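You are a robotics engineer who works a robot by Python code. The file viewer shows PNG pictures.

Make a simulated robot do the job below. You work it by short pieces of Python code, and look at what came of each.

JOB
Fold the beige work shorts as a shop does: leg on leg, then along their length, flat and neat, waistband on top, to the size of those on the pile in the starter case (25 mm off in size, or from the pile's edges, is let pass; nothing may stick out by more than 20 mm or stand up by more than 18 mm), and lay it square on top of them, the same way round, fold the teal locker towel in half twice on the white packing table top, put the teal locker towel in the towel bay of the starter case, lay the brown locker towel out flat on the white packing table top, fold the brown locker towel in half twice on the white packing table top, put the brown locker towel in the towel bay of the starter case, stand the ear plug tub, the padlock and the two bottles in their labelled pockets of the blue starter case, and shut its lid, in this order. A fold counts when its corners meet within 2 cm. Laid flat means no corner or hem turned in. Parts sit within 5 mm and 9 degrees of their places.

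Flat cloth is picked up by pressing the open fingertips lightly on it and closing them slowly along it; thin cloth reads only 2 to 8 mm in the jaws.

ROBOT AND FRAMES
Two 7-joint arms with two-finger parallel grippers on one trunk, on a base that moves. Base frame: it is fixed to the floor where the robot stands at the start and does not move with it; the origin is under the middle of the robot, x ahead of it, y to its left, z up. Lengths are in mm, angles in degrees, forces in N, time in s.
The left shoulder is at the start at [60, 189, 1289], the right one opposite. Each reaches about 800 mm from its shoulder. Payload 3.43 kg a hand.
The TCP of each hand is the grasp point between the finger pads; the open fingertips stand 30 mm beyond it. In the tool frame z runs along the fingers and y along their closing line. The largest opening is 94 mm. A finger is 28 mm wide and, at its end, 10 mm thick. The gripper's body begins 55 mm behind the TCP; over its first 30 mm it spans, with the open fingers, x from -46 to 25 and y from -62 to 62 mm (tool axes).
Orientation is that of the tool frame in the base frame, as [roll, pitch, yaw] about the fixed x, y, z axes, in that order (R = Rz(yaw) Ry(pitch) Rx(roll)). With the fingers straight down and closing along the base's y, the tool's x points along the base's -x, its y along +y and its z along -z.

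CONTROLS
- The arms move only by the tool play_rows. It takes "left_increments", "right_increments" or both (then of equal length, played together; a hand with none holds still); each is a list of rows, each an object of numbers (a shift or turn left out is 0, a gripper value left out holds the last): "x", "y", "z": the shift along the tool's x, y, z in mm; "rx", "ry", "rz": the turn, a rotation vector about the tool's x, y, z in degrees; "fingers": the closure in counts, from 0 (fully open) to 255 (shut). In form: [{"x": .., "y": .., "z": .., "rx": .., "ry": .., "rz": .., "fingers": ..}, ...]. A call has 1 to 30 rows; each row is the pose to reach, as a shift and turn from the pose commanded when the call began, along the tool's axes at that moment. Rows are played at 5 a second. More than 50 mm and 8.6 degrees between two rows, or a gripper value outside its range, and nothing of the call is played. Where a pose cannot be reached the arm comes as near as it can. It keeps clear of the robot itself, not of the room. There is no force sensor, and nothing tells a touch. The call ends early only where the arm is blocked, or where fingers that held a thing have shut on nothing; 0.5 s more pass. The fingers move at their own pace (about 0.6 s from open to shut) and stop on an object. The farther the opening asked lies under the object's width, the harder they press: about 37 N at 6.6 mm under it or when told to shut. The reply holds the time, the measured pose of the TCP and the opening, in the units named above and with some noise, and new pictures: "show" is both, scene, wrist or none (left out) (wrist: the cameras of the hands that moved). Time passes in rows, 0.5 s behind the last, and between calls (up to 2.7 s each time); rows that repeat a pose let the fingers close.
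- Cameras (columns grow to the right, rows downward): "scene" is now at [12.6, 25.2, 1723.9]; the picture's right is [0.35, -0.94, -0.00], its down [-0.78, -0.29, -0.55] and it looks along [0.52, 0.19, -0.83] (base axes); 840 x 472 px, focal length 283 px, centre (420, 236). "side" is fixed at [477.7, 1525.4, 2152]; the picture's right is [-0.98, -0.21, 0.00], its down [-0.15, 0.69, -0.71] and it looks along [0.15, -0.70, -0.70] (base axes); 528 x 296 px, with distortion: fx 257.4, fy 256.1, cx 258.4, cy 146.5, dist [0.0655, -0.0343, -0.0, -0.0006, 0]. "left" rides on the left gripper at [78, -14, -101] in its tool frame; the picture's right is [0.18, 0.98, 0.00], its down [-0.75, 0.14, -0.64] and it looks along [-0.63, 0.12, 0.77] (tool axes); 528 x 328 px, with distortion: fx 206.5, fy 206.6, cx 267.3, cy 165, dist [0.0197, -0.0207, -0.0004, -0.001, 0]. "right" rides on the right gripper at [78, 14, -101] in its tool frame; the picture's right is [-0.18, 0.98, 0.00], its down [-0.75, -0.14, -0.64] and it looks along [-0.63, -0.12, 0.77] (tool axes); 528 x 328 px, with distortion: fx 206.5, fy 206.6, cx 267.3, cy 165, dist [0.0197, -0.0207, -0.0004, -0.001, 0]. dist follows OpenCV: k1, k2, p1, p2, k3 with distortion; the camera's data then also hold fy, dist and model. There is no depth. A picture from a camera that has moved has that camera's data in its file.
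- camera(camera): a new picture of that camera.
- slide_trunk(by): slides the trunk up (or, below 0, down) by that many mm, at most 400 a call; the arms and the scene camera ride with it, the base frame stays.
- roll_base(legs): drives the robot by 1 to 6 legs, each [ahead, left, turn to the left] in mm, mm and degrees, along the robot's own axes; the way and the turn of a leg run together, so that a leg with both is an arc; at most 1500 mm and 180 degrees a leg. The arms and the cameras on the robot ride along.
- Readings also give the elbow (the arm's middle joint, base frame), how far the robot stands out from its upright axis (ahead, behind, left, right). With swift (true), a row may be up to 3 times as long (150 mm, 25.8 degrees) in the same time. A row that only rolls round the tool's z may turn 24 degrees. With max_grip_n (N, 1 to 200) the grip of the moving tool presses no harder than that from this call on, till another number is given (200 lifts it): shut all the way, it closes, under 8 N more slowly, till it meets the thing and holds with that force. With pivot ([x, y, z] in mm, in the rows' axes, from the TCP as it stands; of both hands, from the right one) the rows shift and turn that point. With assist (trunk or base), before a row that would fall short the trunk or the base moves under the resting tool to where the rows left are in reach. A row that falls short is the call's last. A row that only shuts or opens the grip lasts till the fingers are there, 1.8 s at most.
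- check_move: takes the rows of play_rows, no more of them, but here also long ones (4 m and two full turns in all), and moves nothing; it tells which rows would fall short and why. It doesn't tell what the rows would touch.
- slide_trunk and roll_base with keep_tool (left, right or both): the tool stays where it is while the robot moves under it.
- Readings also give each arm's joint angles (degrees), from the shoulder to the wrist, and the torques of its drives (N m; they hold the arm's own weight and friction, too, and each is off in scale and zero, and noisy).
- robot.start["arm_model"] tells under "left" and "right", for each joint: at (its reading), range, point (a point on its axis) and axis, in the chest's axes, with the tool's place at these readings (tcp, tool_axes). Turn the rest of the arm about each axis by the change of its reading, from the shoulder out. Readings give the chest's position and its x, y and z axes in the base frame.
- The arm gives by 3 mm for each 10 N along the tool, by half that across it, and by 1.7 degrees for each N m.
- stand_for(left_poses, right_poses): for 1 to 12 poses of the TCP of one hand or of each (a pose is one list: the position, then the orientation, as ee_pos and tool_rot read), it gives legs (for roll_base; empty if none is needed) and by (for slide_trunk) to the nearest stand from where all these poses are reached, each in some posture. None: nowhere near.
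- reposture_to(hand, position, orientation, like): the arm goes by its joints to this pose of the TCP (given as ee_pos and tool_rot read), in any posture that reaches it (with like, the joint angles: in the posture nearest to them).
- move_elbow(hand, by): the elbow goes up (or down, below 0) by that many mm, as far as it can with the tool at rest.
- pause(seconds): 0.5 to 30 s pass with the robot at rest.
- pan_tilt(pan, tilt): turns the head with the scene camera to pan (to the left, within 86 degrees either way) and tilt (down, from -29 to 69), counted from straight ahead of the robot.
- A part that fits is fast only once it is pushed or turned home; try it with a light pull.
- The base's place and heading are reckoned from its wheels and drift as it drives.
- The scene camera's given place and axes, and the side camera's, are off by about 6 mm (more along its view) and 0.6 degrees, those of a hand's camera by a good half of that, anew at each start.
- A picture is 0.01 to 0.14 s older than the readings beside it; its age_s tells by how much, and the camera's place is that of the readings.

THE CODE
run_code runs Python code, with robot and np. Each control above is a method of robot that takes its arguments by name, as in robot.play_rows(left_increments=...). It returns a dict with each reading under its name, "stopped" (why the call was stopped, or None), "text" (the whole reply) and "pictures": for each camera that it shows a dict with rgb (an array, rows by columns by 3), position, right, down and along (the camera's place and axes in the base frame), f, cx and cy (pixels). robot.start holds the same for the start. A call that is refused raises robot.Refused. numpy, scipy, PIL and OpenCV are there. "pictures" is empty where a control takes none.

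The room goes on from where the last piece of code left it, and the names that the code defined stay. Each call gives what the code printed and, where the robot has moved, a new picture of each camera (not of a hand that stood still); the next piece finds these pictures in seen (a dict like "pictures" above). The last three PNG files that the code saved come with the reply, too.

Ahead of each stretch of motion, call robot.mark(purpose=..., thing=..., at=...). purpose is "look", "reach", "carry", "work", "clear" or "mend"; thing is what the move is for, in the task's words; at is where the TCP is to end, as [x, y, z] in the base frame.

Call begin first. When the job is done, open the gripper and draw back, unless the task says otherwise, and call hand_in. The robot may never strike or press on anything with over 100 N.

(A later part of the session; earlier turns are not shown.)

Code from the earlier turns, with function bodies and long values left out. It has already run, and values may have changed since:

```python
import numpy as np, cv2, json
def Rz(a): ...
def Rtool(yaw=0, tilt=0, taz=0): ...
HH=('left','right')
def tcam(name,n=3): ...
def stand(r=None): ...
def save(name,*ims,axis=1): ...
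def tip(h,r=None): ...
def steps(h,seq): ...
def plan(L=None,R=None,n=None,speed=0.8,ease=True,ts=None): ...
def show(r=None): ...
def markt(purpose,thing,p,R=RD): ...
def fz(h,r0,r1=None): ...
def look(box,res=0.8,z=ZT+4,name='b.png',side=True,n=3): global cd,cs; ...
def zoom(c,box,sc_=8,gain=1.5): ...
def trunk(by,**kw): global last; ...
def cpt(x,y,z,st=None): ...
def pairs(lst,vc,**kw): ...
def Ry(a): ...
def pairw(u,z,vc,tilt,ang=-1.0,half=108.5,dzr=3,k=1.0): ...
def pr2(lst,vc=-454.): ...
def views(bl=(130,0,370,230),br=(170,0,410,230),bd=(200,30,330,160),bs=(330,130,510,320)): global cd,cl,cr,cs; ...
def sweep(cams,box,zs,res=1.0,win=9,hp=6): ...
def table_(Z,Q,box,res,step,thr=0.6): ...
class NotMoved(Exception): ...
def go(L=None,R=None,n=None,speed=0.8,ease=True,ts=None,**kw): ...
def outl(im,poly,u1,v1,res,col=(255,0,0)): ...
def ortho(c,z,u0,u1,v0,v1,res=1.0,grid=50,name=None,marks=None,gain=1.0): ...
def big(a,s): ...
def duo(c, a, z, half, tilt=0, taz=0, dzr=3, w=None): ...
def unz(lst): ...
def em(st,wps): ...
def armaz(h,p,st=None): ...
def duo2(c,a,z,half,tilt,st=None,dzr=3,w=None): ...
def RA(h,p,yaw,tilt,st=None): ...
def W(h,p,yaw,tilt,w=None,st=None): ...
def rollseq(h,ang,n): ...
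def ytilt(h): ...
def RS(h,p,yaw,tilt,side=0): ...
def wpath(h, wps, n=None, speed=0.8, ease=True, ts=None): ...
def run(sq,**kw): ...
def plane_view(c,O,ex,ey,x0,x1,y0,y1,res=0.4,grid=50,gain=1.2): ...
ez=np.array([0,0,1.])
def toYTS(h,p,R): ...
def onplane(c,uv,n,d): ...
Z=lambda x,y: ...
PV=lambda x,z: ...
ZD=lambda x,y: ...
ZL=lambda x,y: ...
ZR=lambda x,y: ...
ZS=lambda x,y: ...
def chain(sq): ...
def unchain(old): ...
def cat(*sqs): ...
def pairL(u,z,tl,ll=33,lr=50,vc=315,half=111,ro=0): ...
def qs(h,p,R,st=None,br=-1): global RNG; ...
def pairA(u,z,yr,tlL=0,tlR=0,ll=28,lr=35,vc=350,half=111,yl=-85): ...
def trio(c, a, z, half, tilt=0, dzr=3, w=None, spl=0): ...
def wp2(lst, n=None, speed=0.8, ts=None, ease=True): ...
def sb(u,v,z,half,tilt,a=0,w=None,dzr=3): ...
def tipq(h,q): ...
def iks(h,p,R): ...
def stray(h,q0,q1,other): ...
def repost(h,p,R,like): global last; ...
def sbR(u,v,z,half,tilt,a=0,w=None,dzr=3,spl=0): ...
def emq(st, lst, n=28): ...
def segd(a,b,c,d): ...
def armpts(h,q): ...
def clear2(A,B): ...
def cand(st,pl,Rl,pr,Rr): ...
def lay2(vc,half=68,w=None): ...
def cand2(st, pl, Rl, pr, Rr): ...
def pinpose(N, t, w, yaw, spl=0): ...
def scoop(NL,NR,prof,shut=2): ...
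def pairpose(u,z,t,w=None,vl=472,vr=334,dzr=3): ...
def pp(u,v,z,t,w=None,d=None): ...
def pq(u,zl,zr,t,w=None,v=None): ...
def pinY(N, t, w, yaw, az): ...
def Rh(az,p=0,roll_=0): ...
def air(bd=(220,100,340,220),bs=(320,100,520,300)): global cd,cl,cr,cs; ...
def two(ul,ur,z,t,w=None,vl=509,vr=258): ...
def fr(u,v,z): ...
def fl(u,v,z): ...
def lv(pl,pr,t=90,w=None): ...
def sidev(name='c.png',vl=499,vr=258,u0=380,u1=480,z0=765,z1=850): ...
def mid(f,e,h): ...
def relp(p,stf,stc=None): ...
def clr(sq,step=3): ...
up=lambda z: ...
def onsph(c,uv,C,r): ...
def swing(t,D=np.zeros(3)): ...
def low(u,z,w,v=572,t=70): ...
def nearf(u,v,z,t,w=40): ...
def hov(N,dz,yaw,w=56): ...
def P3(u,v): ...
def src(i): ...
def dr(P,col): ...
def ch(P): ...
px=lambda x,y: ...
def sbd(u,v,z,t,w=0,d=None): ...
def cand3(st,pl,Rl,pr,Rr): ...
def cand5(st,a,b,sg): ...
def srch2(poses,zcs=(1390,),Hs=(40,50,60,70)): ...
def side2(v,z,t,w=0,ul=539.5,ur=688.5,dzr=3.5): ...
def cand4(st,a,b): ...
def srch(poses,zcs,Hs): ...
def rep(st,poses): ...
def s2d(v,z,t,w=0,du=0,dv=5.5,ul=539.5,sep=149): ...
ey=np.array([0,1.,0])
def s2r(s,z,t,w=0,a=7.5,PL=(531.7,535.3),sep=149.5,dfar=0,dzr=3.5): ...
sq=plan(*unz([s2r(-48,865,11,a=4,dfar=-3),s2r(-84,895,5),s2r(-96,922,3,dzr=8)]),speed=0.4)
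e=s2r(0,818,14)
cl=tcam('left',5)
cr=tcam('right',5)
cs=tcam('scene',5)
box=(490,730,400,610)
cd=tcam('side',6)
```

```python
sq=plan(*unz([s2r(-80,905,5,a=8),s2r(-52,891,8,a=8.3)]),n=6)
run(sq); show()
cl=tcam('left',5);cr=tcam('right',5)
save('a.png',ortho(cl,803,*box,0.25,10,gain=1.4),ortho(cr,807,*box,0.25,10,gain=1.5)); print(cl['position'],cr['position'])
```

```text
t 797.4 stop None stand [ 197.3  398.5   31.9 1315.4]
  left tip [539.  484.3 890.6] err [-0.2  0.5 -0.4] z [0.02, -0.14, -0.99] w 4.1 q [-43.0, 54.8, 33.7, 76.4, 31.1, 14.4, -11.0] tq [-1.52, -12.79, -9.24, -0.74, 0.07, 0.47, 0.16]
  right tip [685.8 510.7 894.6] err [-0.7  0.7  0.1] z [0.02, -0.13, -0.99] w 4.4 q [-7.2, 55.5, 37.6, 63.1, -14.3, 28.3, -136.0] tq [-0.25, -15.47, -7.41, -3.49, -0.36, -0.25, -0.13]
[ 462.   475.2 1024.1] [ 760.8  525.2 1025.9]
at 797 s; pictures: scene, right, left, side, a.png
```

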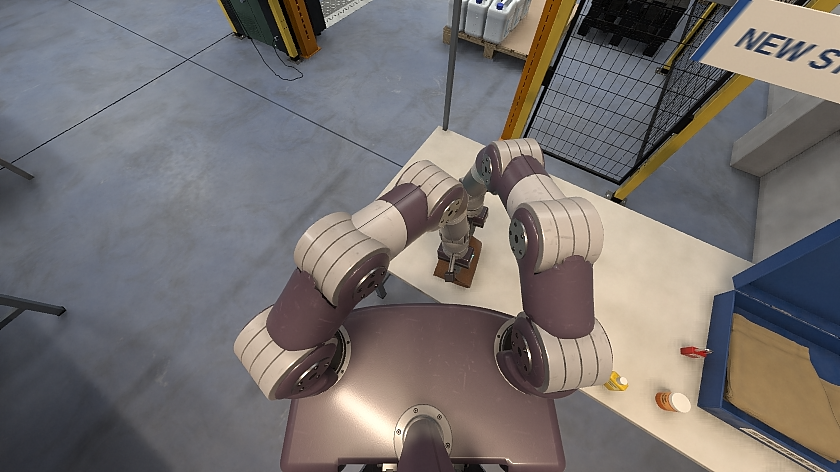

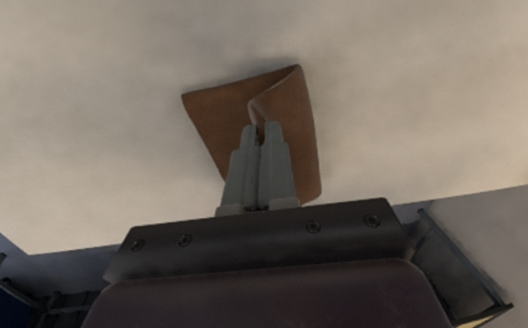

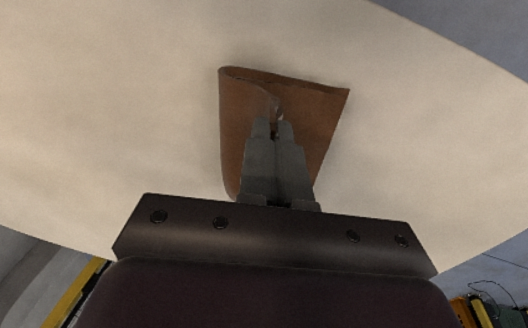

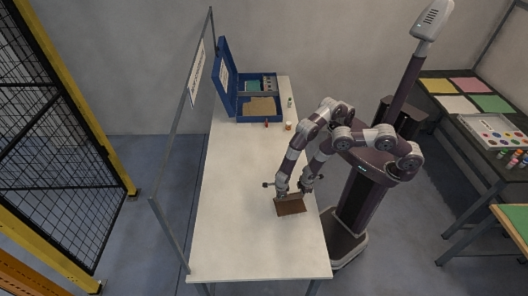

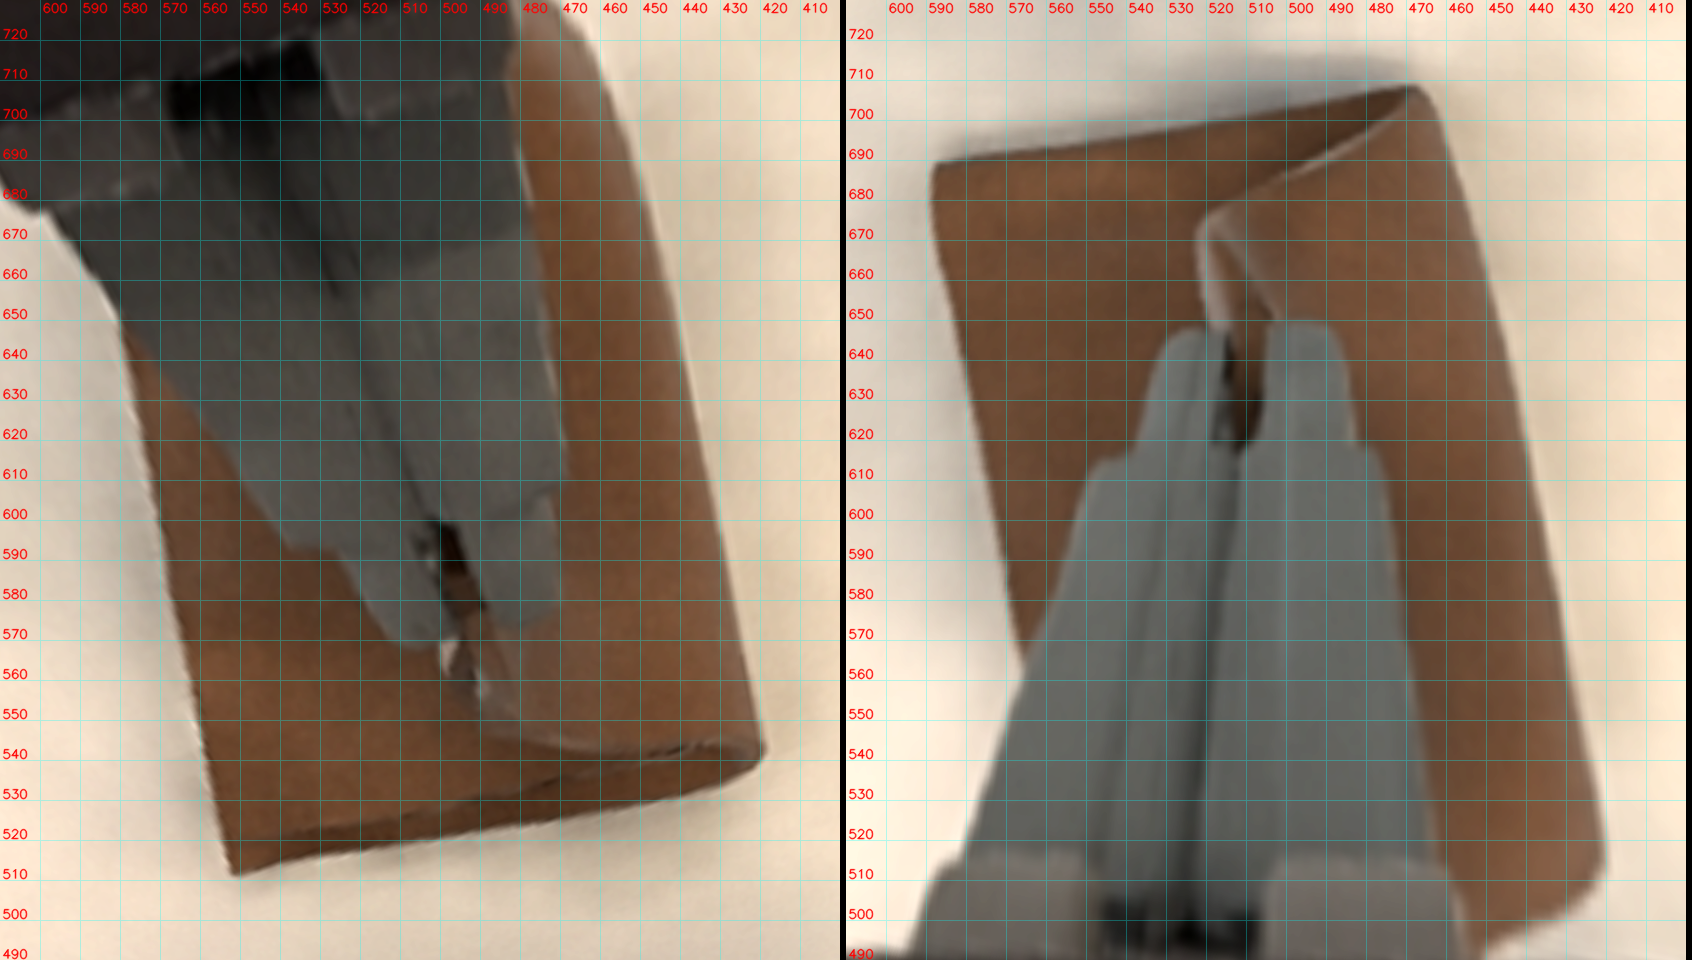

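```python
kw=dict(a=9,PL=(532.6,534.5))
sq=plan(*unz([s2r(-27,869,10,**kw),s2r(-10,845,13,**kw),s2r(-3,826,14,**kw)]),n=8); print(clr(sq,2))
run(sq); show()
cl=tcam('left',6);cr=tcam('right',6);cs=tcam('scene',6)
save('a.png',ortho(cl,803,*box,0.25,10,gain=1.4),ortho(cr,807,*box,0.25,10,gain=1.5)); print(cl['position'],cr['position'])
save('b.png',zoom(cl,(130,60,370,190),3.8,1.6),zoom(cr,(170,50,410,190),3.8,1.7))
save('c.png',ortho(cs,805,*box,0.25,10,gain=1.3))
```

```text
[(131, 15, 31), (125, 14, 36), (119, 15, 43), (118, 16, 45)]
t 799.4 stop None stand [ 197.3  398.5   31.9 1315.3]
  left tip [532.6 532.4 826.4] err [-0.5  0.9  0.4] z [0.04, -0.24, -0.97] w 3.7 q [-32.5, 60.2, 49.1, 56.7, 50.5, 17.9, -39.3] tq [-1.0, -13.21, -7.63, -1.0, 0.12, 0.39, 0.01]
  right tip [679.2 560.3 830.3] err [-0.8  0.8  0.8] z [0.04, -0.24, -0.97] w 4.4 q [-14.9, 78.9, 25.9, 43.6, -16.7, 41.4, -128.5] tq [-0.45, -15.92, -7.04, -4.26, -0.49, -0.04, 0.0]
[453.4 536.1 958.5] [752.2 590.2 960.3]
at 799 s; pictures: scene, right, left, side, a.png, b.png, c.png
```

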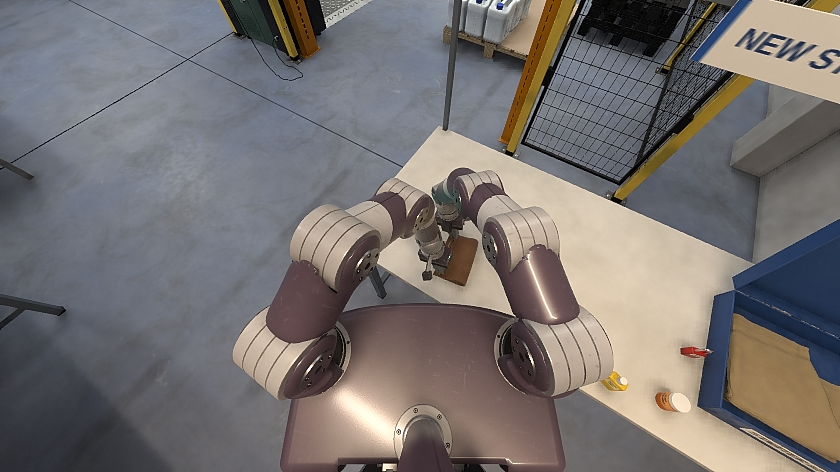

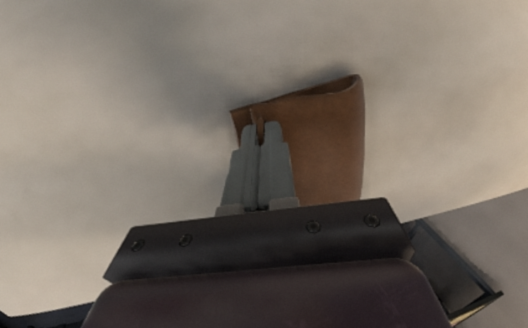

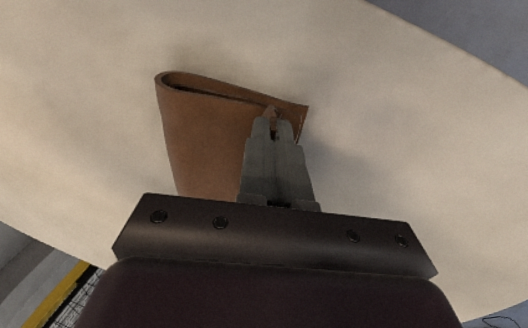

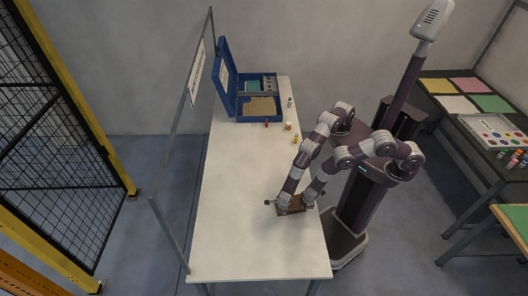

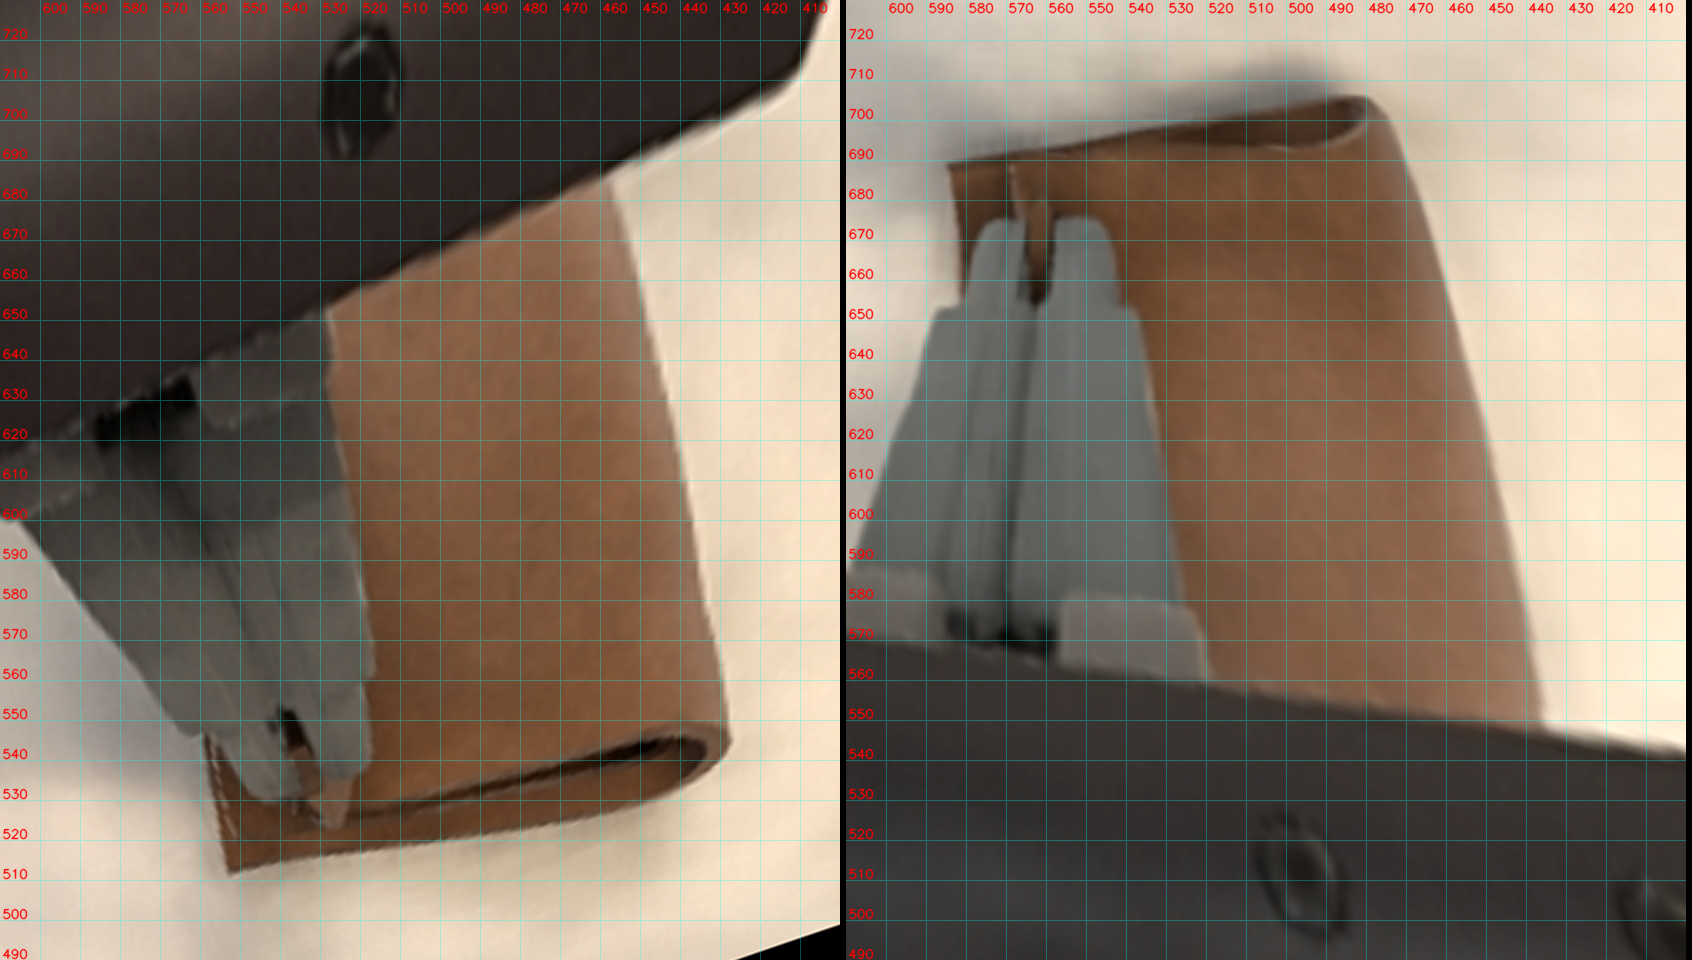

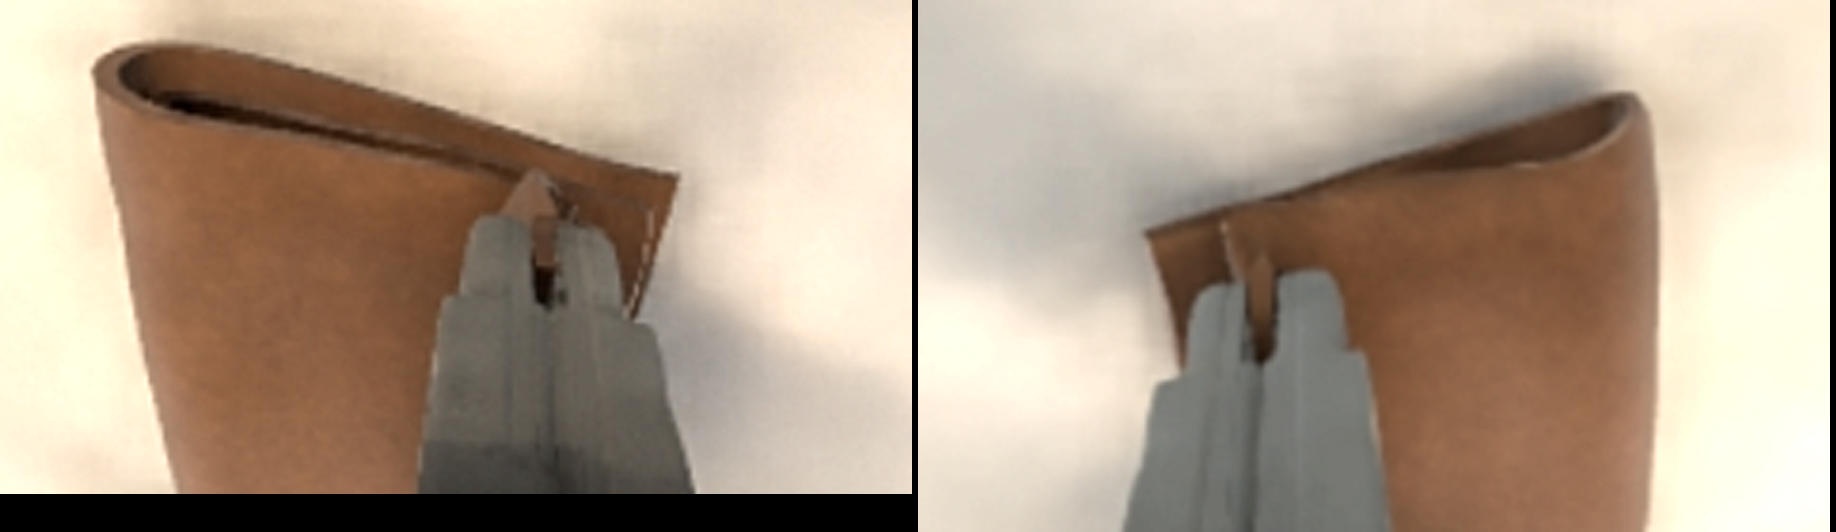

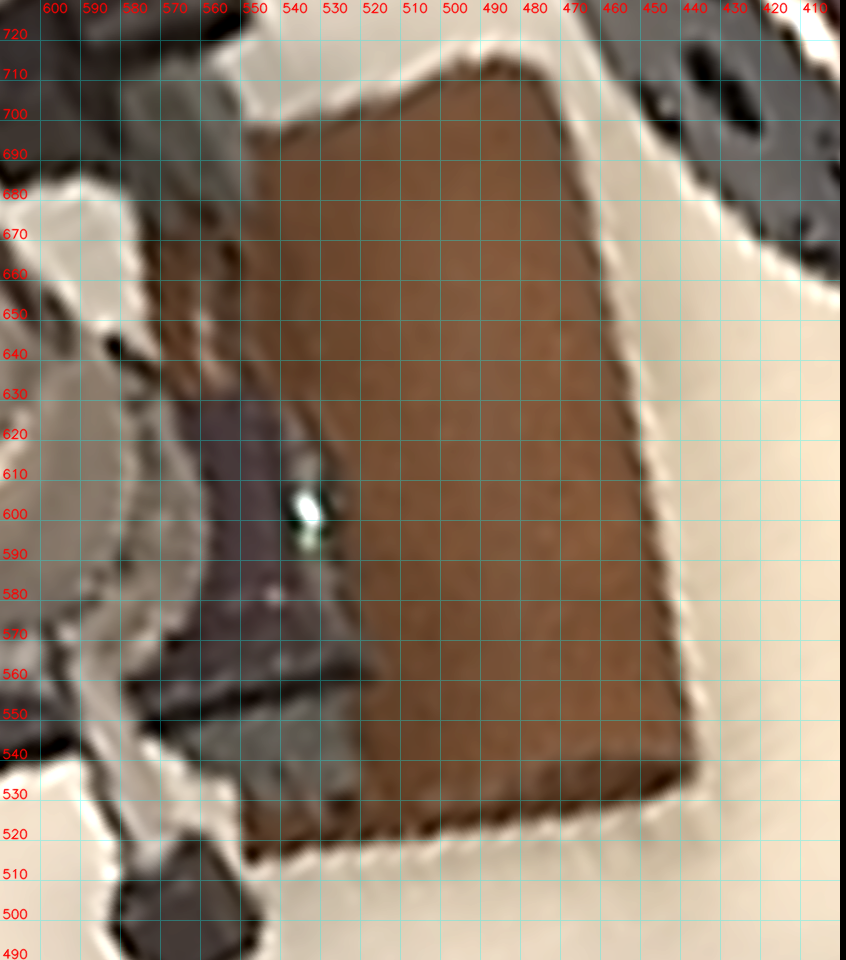

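```python
ev=Rz(9)@np.array([0,1.,0]); eu=Rz(9)@np.array([1.,0,0])
cl=tcam('left',8);cr=tcam('right',8)
Cn=np.array([511.8,553,0]); Cf=np.array([689.3,584.5,0])
print((tip('left')-Cn)@ev,(tip('left')-Cn)@eu,(tip('right')-Cf)@ev,(tip('right')-Cf)@eu)
save('a.png',plane_view(cl,Cn+eu*1,-ev,ez,-20,140,785,865,0.11,10,1.6),plane_view(cr,Cf,-ev,ez,-20,140,785,865,0.11,10,1.8),axis=0)
```

```text
-23.55010968660786 17.324201474467774 -22.34890210650244 -13.745786575859695
at 799 s; pictures: a.png
```

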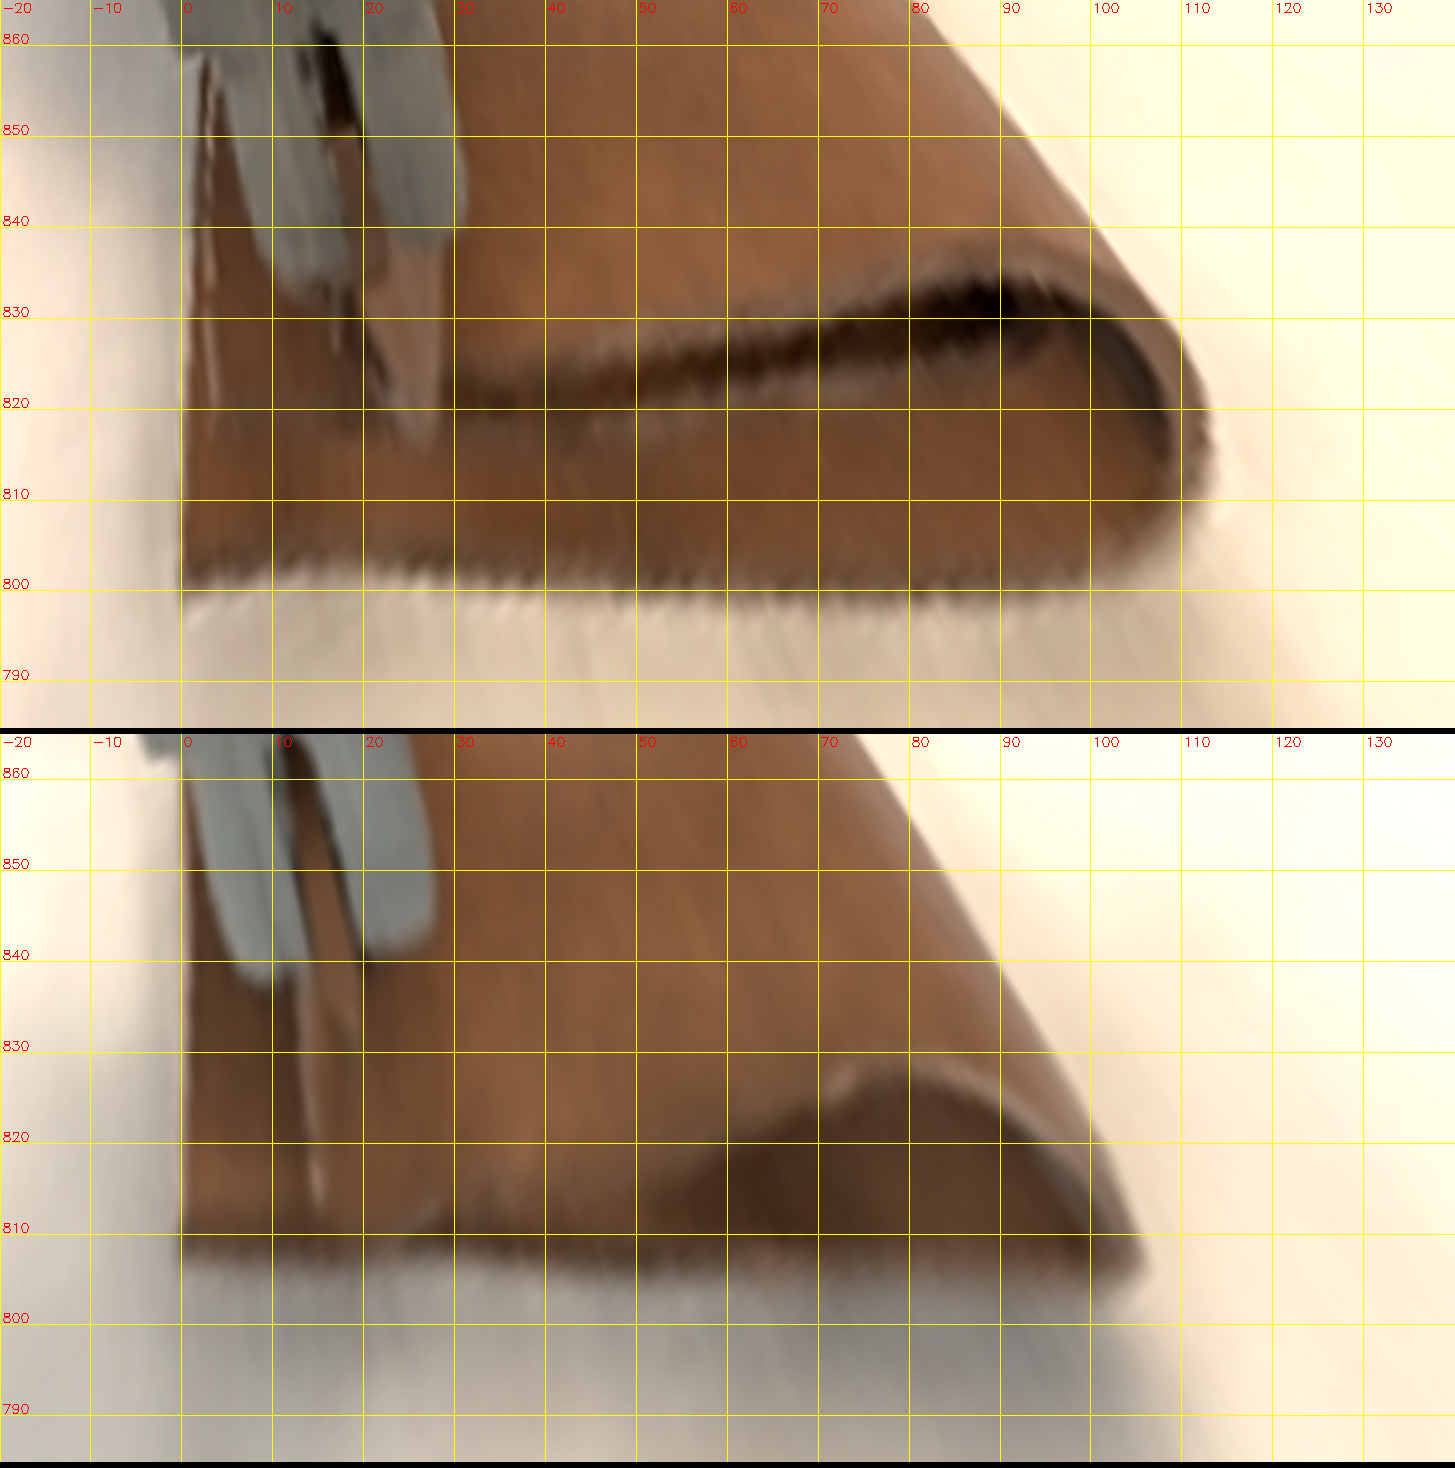

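```python
sq=plan(*unz([s2r(-14,850,12,**kw),s2r(-42,884,9,**kw),s2r(-76,908,5,**kw),s2r(-92,912,3,**kw),s2r(-86,898,4,**kw),s2r(-66,882,7,**kw)]),n=16); print(clr(sq,4),[steps(h,sq[h]) for h in HH])
run(sq); show()
cl=tcam('left',6);cr=tcam('right',6)
save('a.png',ortho(cl,803,*box,0.25,10,gain=1.4),ortho(cr,807,*box,0.25,10,gain=1.5)); print(cl['position'],cr['position'])
save('b.png',plane_view(cl,Cn+eu*1,-ev,ez,-20,150,785,905,0.2,10,1.6),plane_view(cr,Cf,-ev,ez,-20,150,785,905,0.2,10,1.8))
```

```text
[(130, 17, 37), (136, 20, 27), (139, 25, 20), (137, 20, 25)] [np.float64(0.3144622216037624), np.float64(0.3144622216037624)]
t 802.9 stop None stand [ 197.3  398.5   31.9 1315.4]
  left tip [542.4 470.1 881.4] err [-0.6  0.8 -0.6] z [0.02, -0.12, -0.99] w 3.7 q [-45.3, 58.1, 30.9, 75.6, 28.2, 13.9, -5.2] tq [-1.28, -13.36, -9.68, -0.7, -0.04, 0.44, 0.13]
  right tip [689.6 497.7 885.1] err [-0.2  0.5 -0.4] z [0.02, -0.12, -0.99] w 4.4 q [-5.2, 56.3, 37.8, 64.0, -14.8, 25.7, -138.1] tq [-1.04, -15.51, -7.47, -3.61, -0.22, -0.3, 0.0]
[ 465.3  458.5 1014.7] [ 764.5  511.5 1016.8]
at 803 s; pictures: scene, right, left, side, a.png, b.png
```

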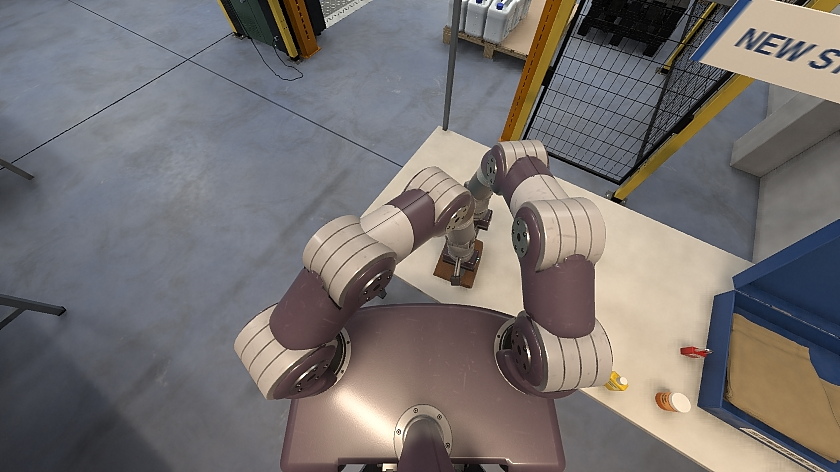

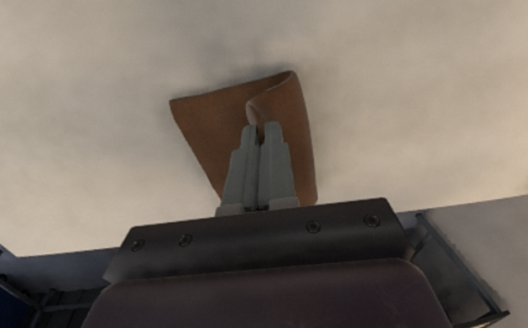

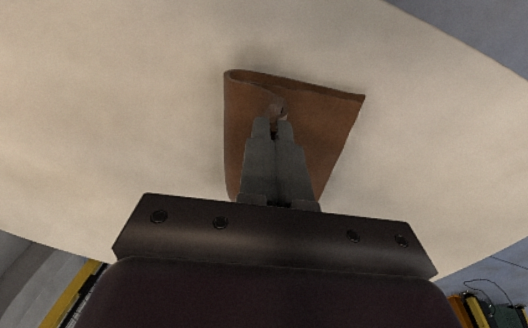

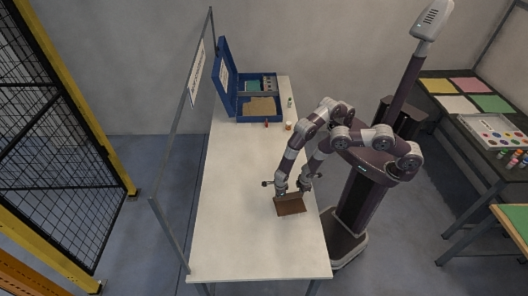

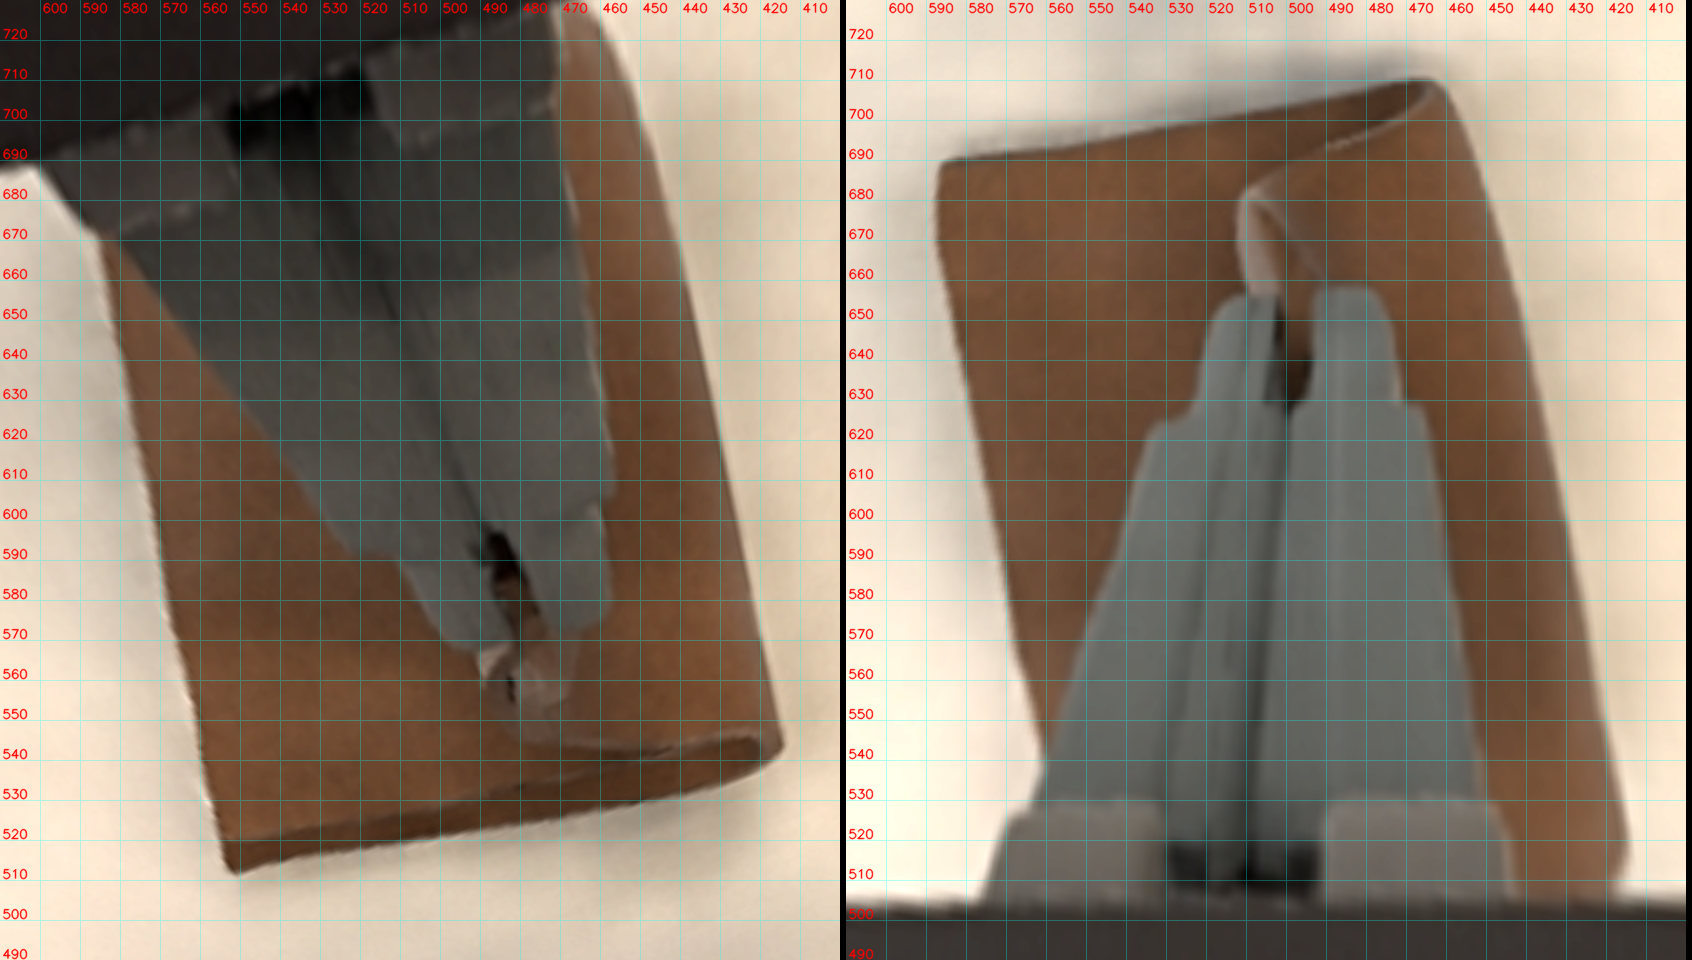

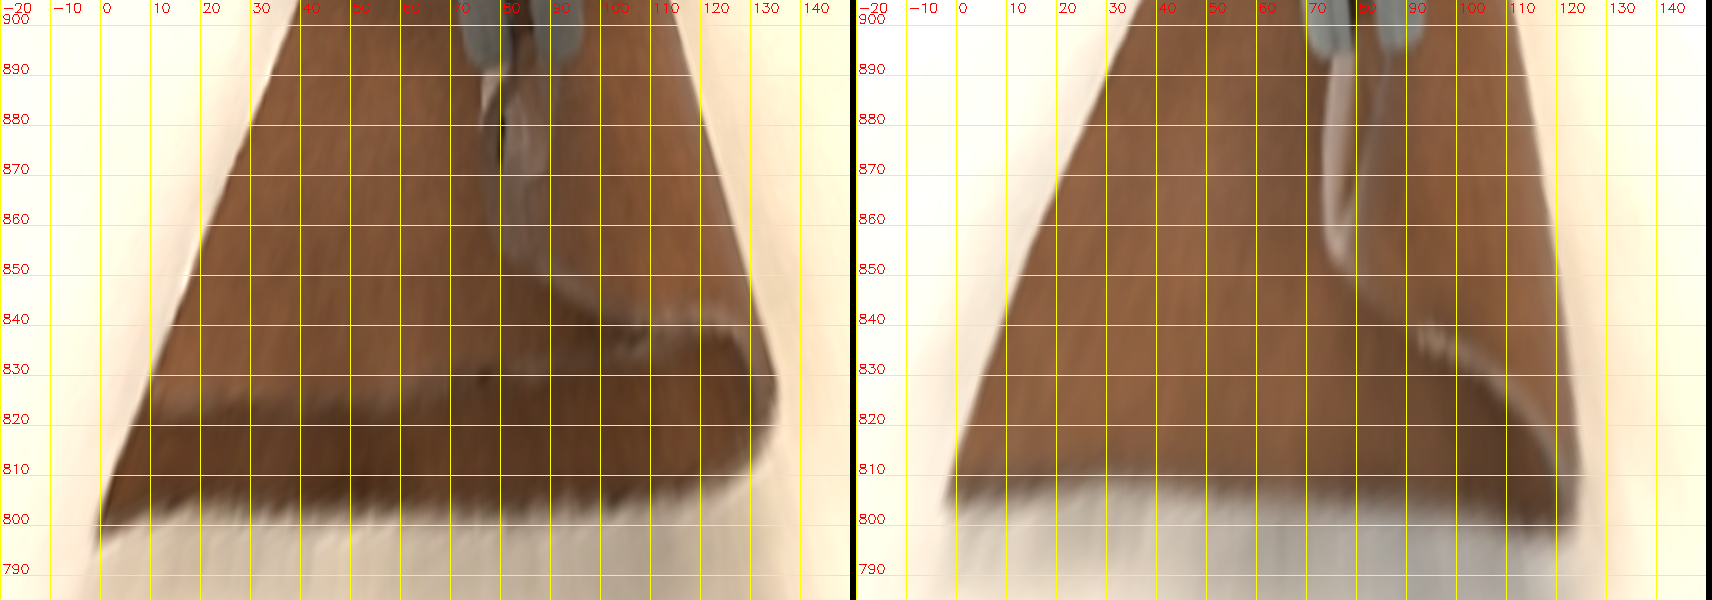

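```python
sq=plan(*unz([s2r(-44,863,10,dfar=-2,**kw),s2r(-24,841,13,dfar=-4,**kw),s2r(-9,824,15,dfar=-5,dzr=4.5,**kw)]),n=9); print(clr(sq,3))
run(sq); show()
cl=tcam('left',8);cr=tcam('right',8)
print((tip('left')-Cn)@ev,(tip('left')-Cn)@eu,(tip('right')-Cf)@ev,(tip('right')-Cf)@eu)
save('a.png',plane_view(cl,Cn+eu*1,-ev,ez,-20,140,785,865,0.11,10,1.6),plane_view(cr,Cf,-ev,ez,-20,140,785,865,0.11,10,1.8),axis=0)
save('b.png',zoom(cl,(130,60,370,190),3.8,1.6),zoom(cr,(170,50,410,190),3.8,1.7))
```

```text
[(128, 14, 32), (121, 14, 39), (121, 16, 43)]
t 805.3 stop None stand [ 197.3  398.5   31.9 1315.4]
  left tip [533.5 526.3 824.3] err [-0.5  0.7  0.3] z [0.04, -0.26, -0.97] w 3.7 q [-32.6, 60.5, 50.1, 54.9, 52.5, 18.9, -40.9] tq [-0.09, -11.89, -7.77, -0.45, -0.09, 0.5, 0.05]
  right tip [681.1 548.6 828.7] err [-0.6 -0.   0.2] z [0.05, -0.25, -0.97] w 3.7 q [-14.3, 78.3, 26.7, 44.8, -18.6, 40.5, -127.2] tq [-0.53, -16.04, -6.85, -4.18, -0.44, -0.16, -0.03]
-29.787727465454072 17.238732970090595 -34.193620475368824 -13.712995876013265
at 805 s; pictures: scene, right, left, side, a.png, b.png
```

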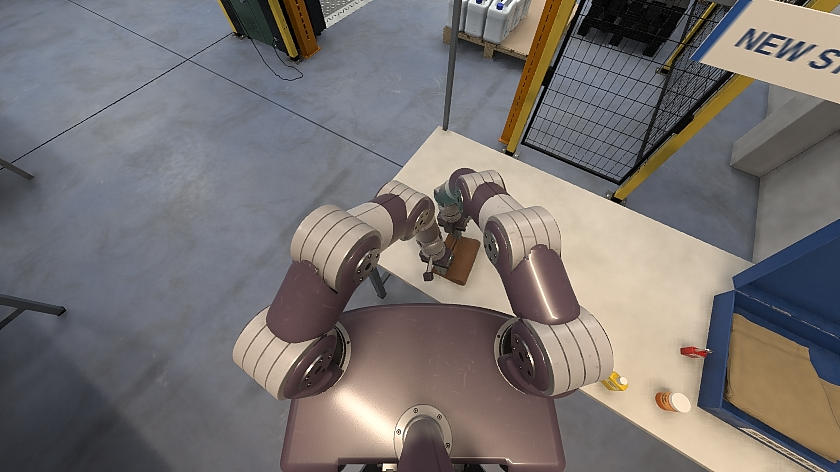

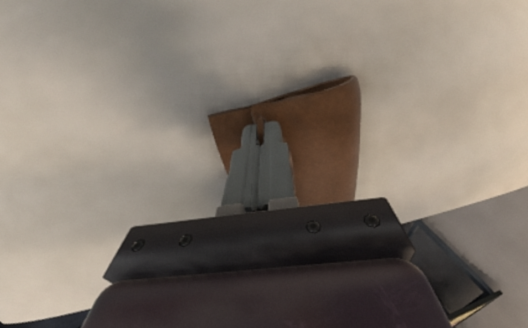

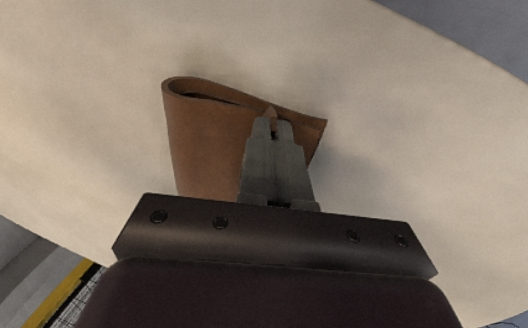

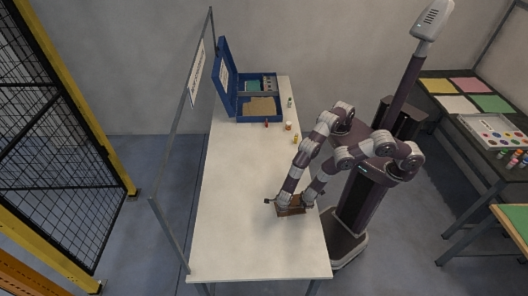

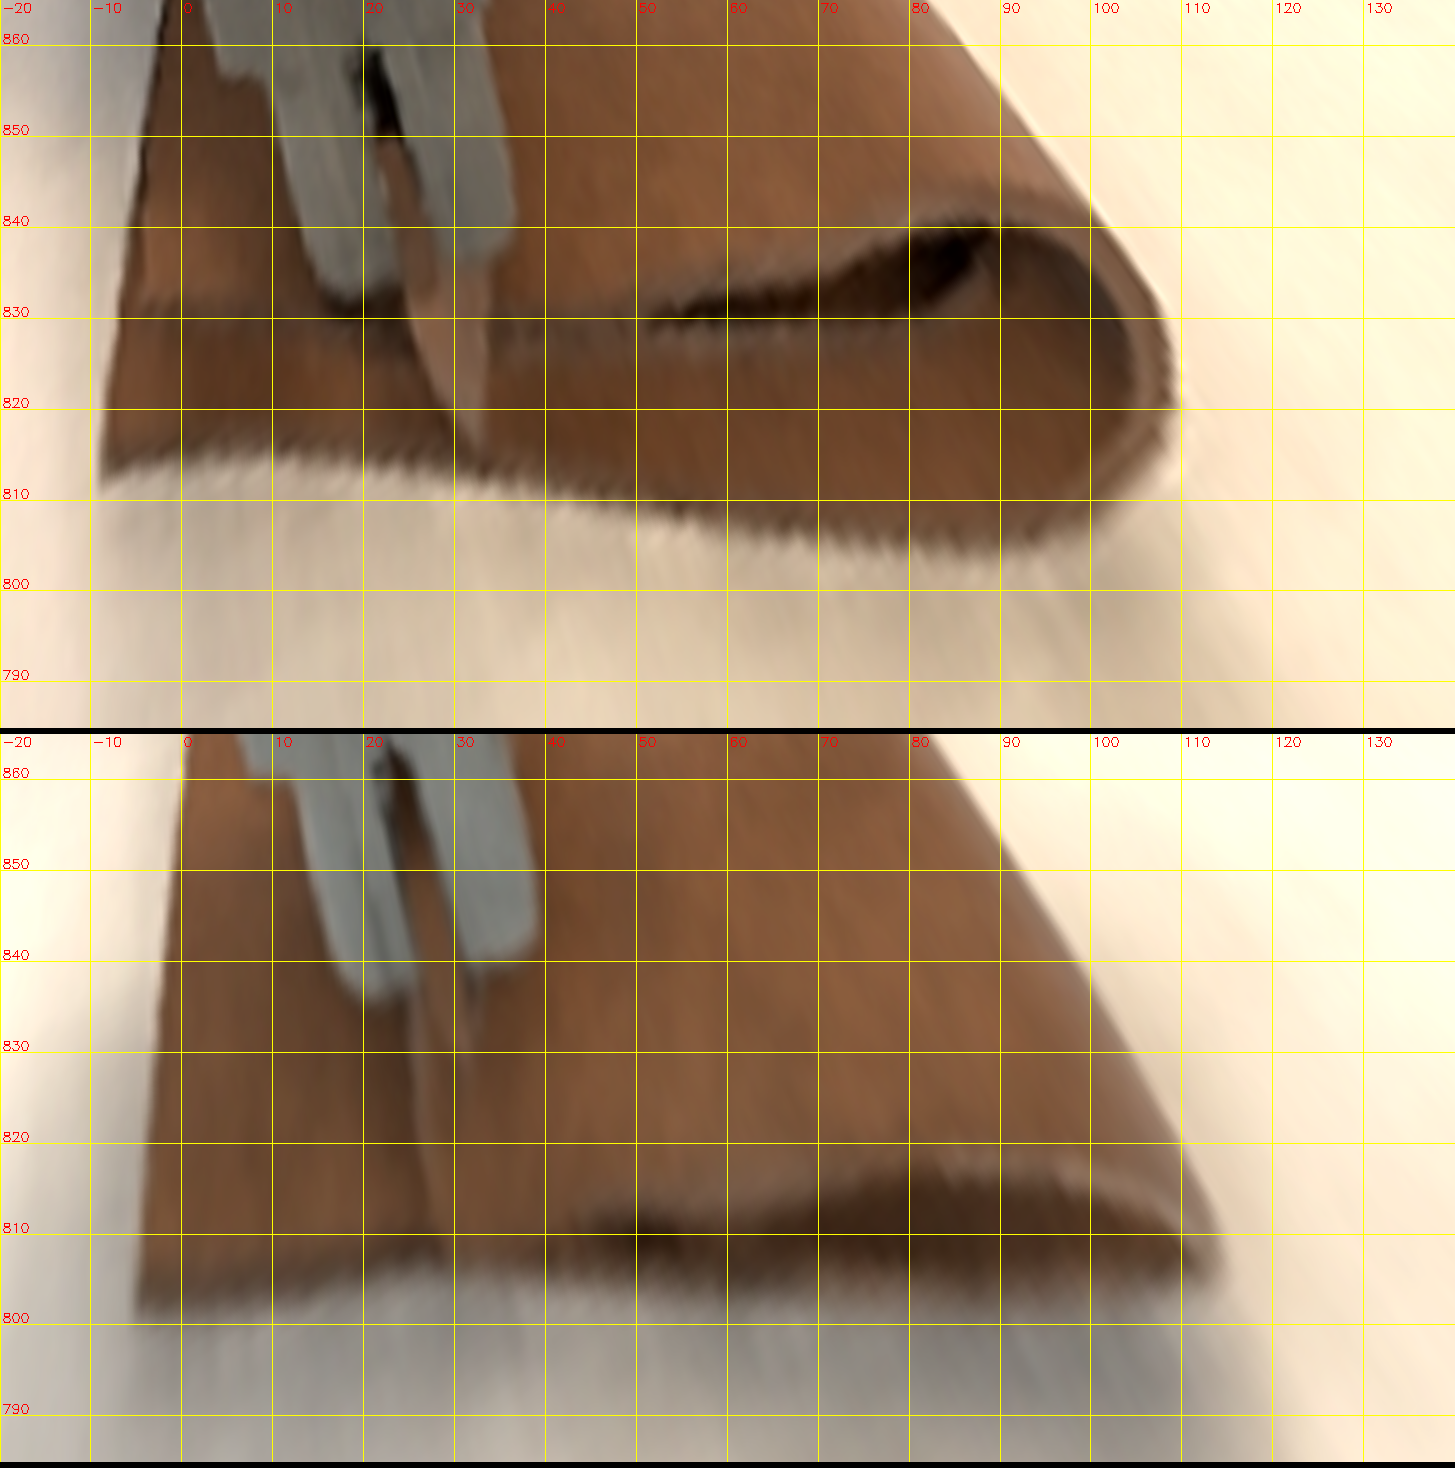

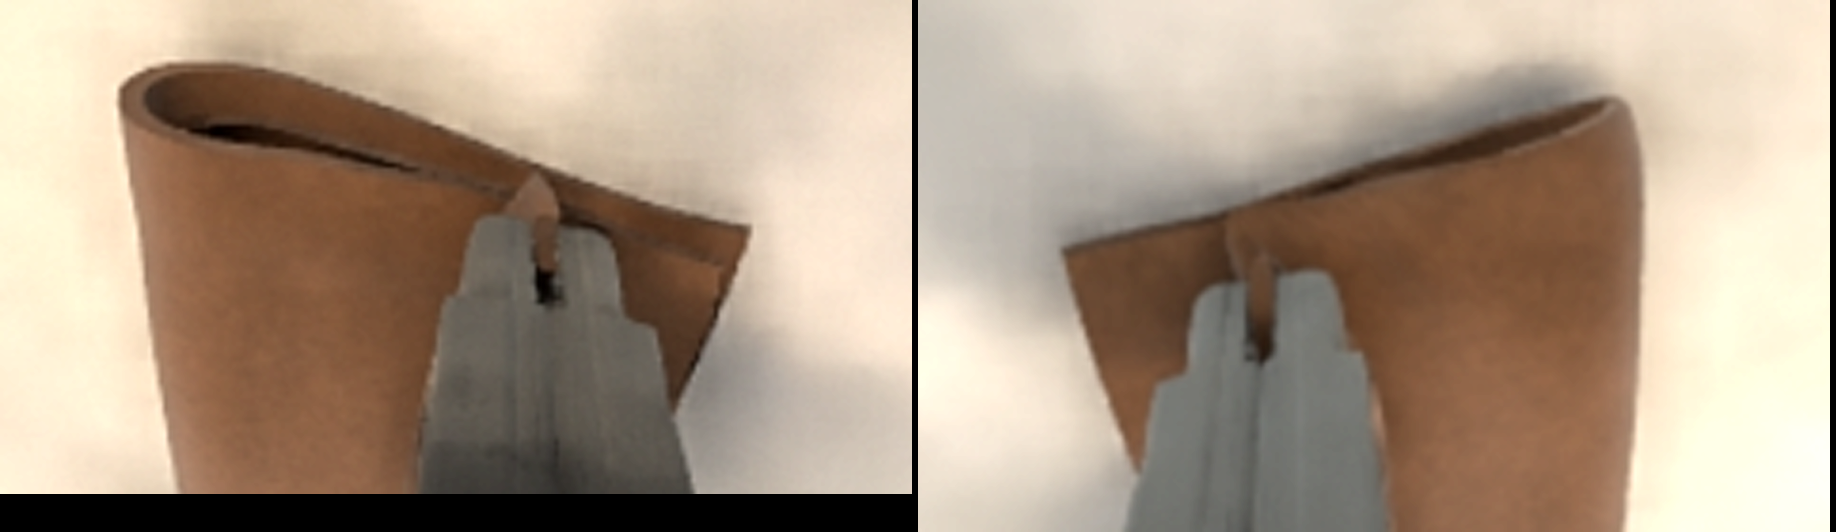

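```python
save('a.png',ortho(cl,801,490,590,500,600,0.125,10,gain=1.5),ortho(cr,807,640,740,520,620,0.125,10,gain=1.6)); print(cl['position'],cr['position'])
cs=tcam('scene',8); save('b.png',ortho(cs,805,*box,0.25,10,gain=1.3))
```

```text
[454.  532.9 956.3] [753.1 580.2 958.9]
at 805 s; pictures: a.png, b.png
```

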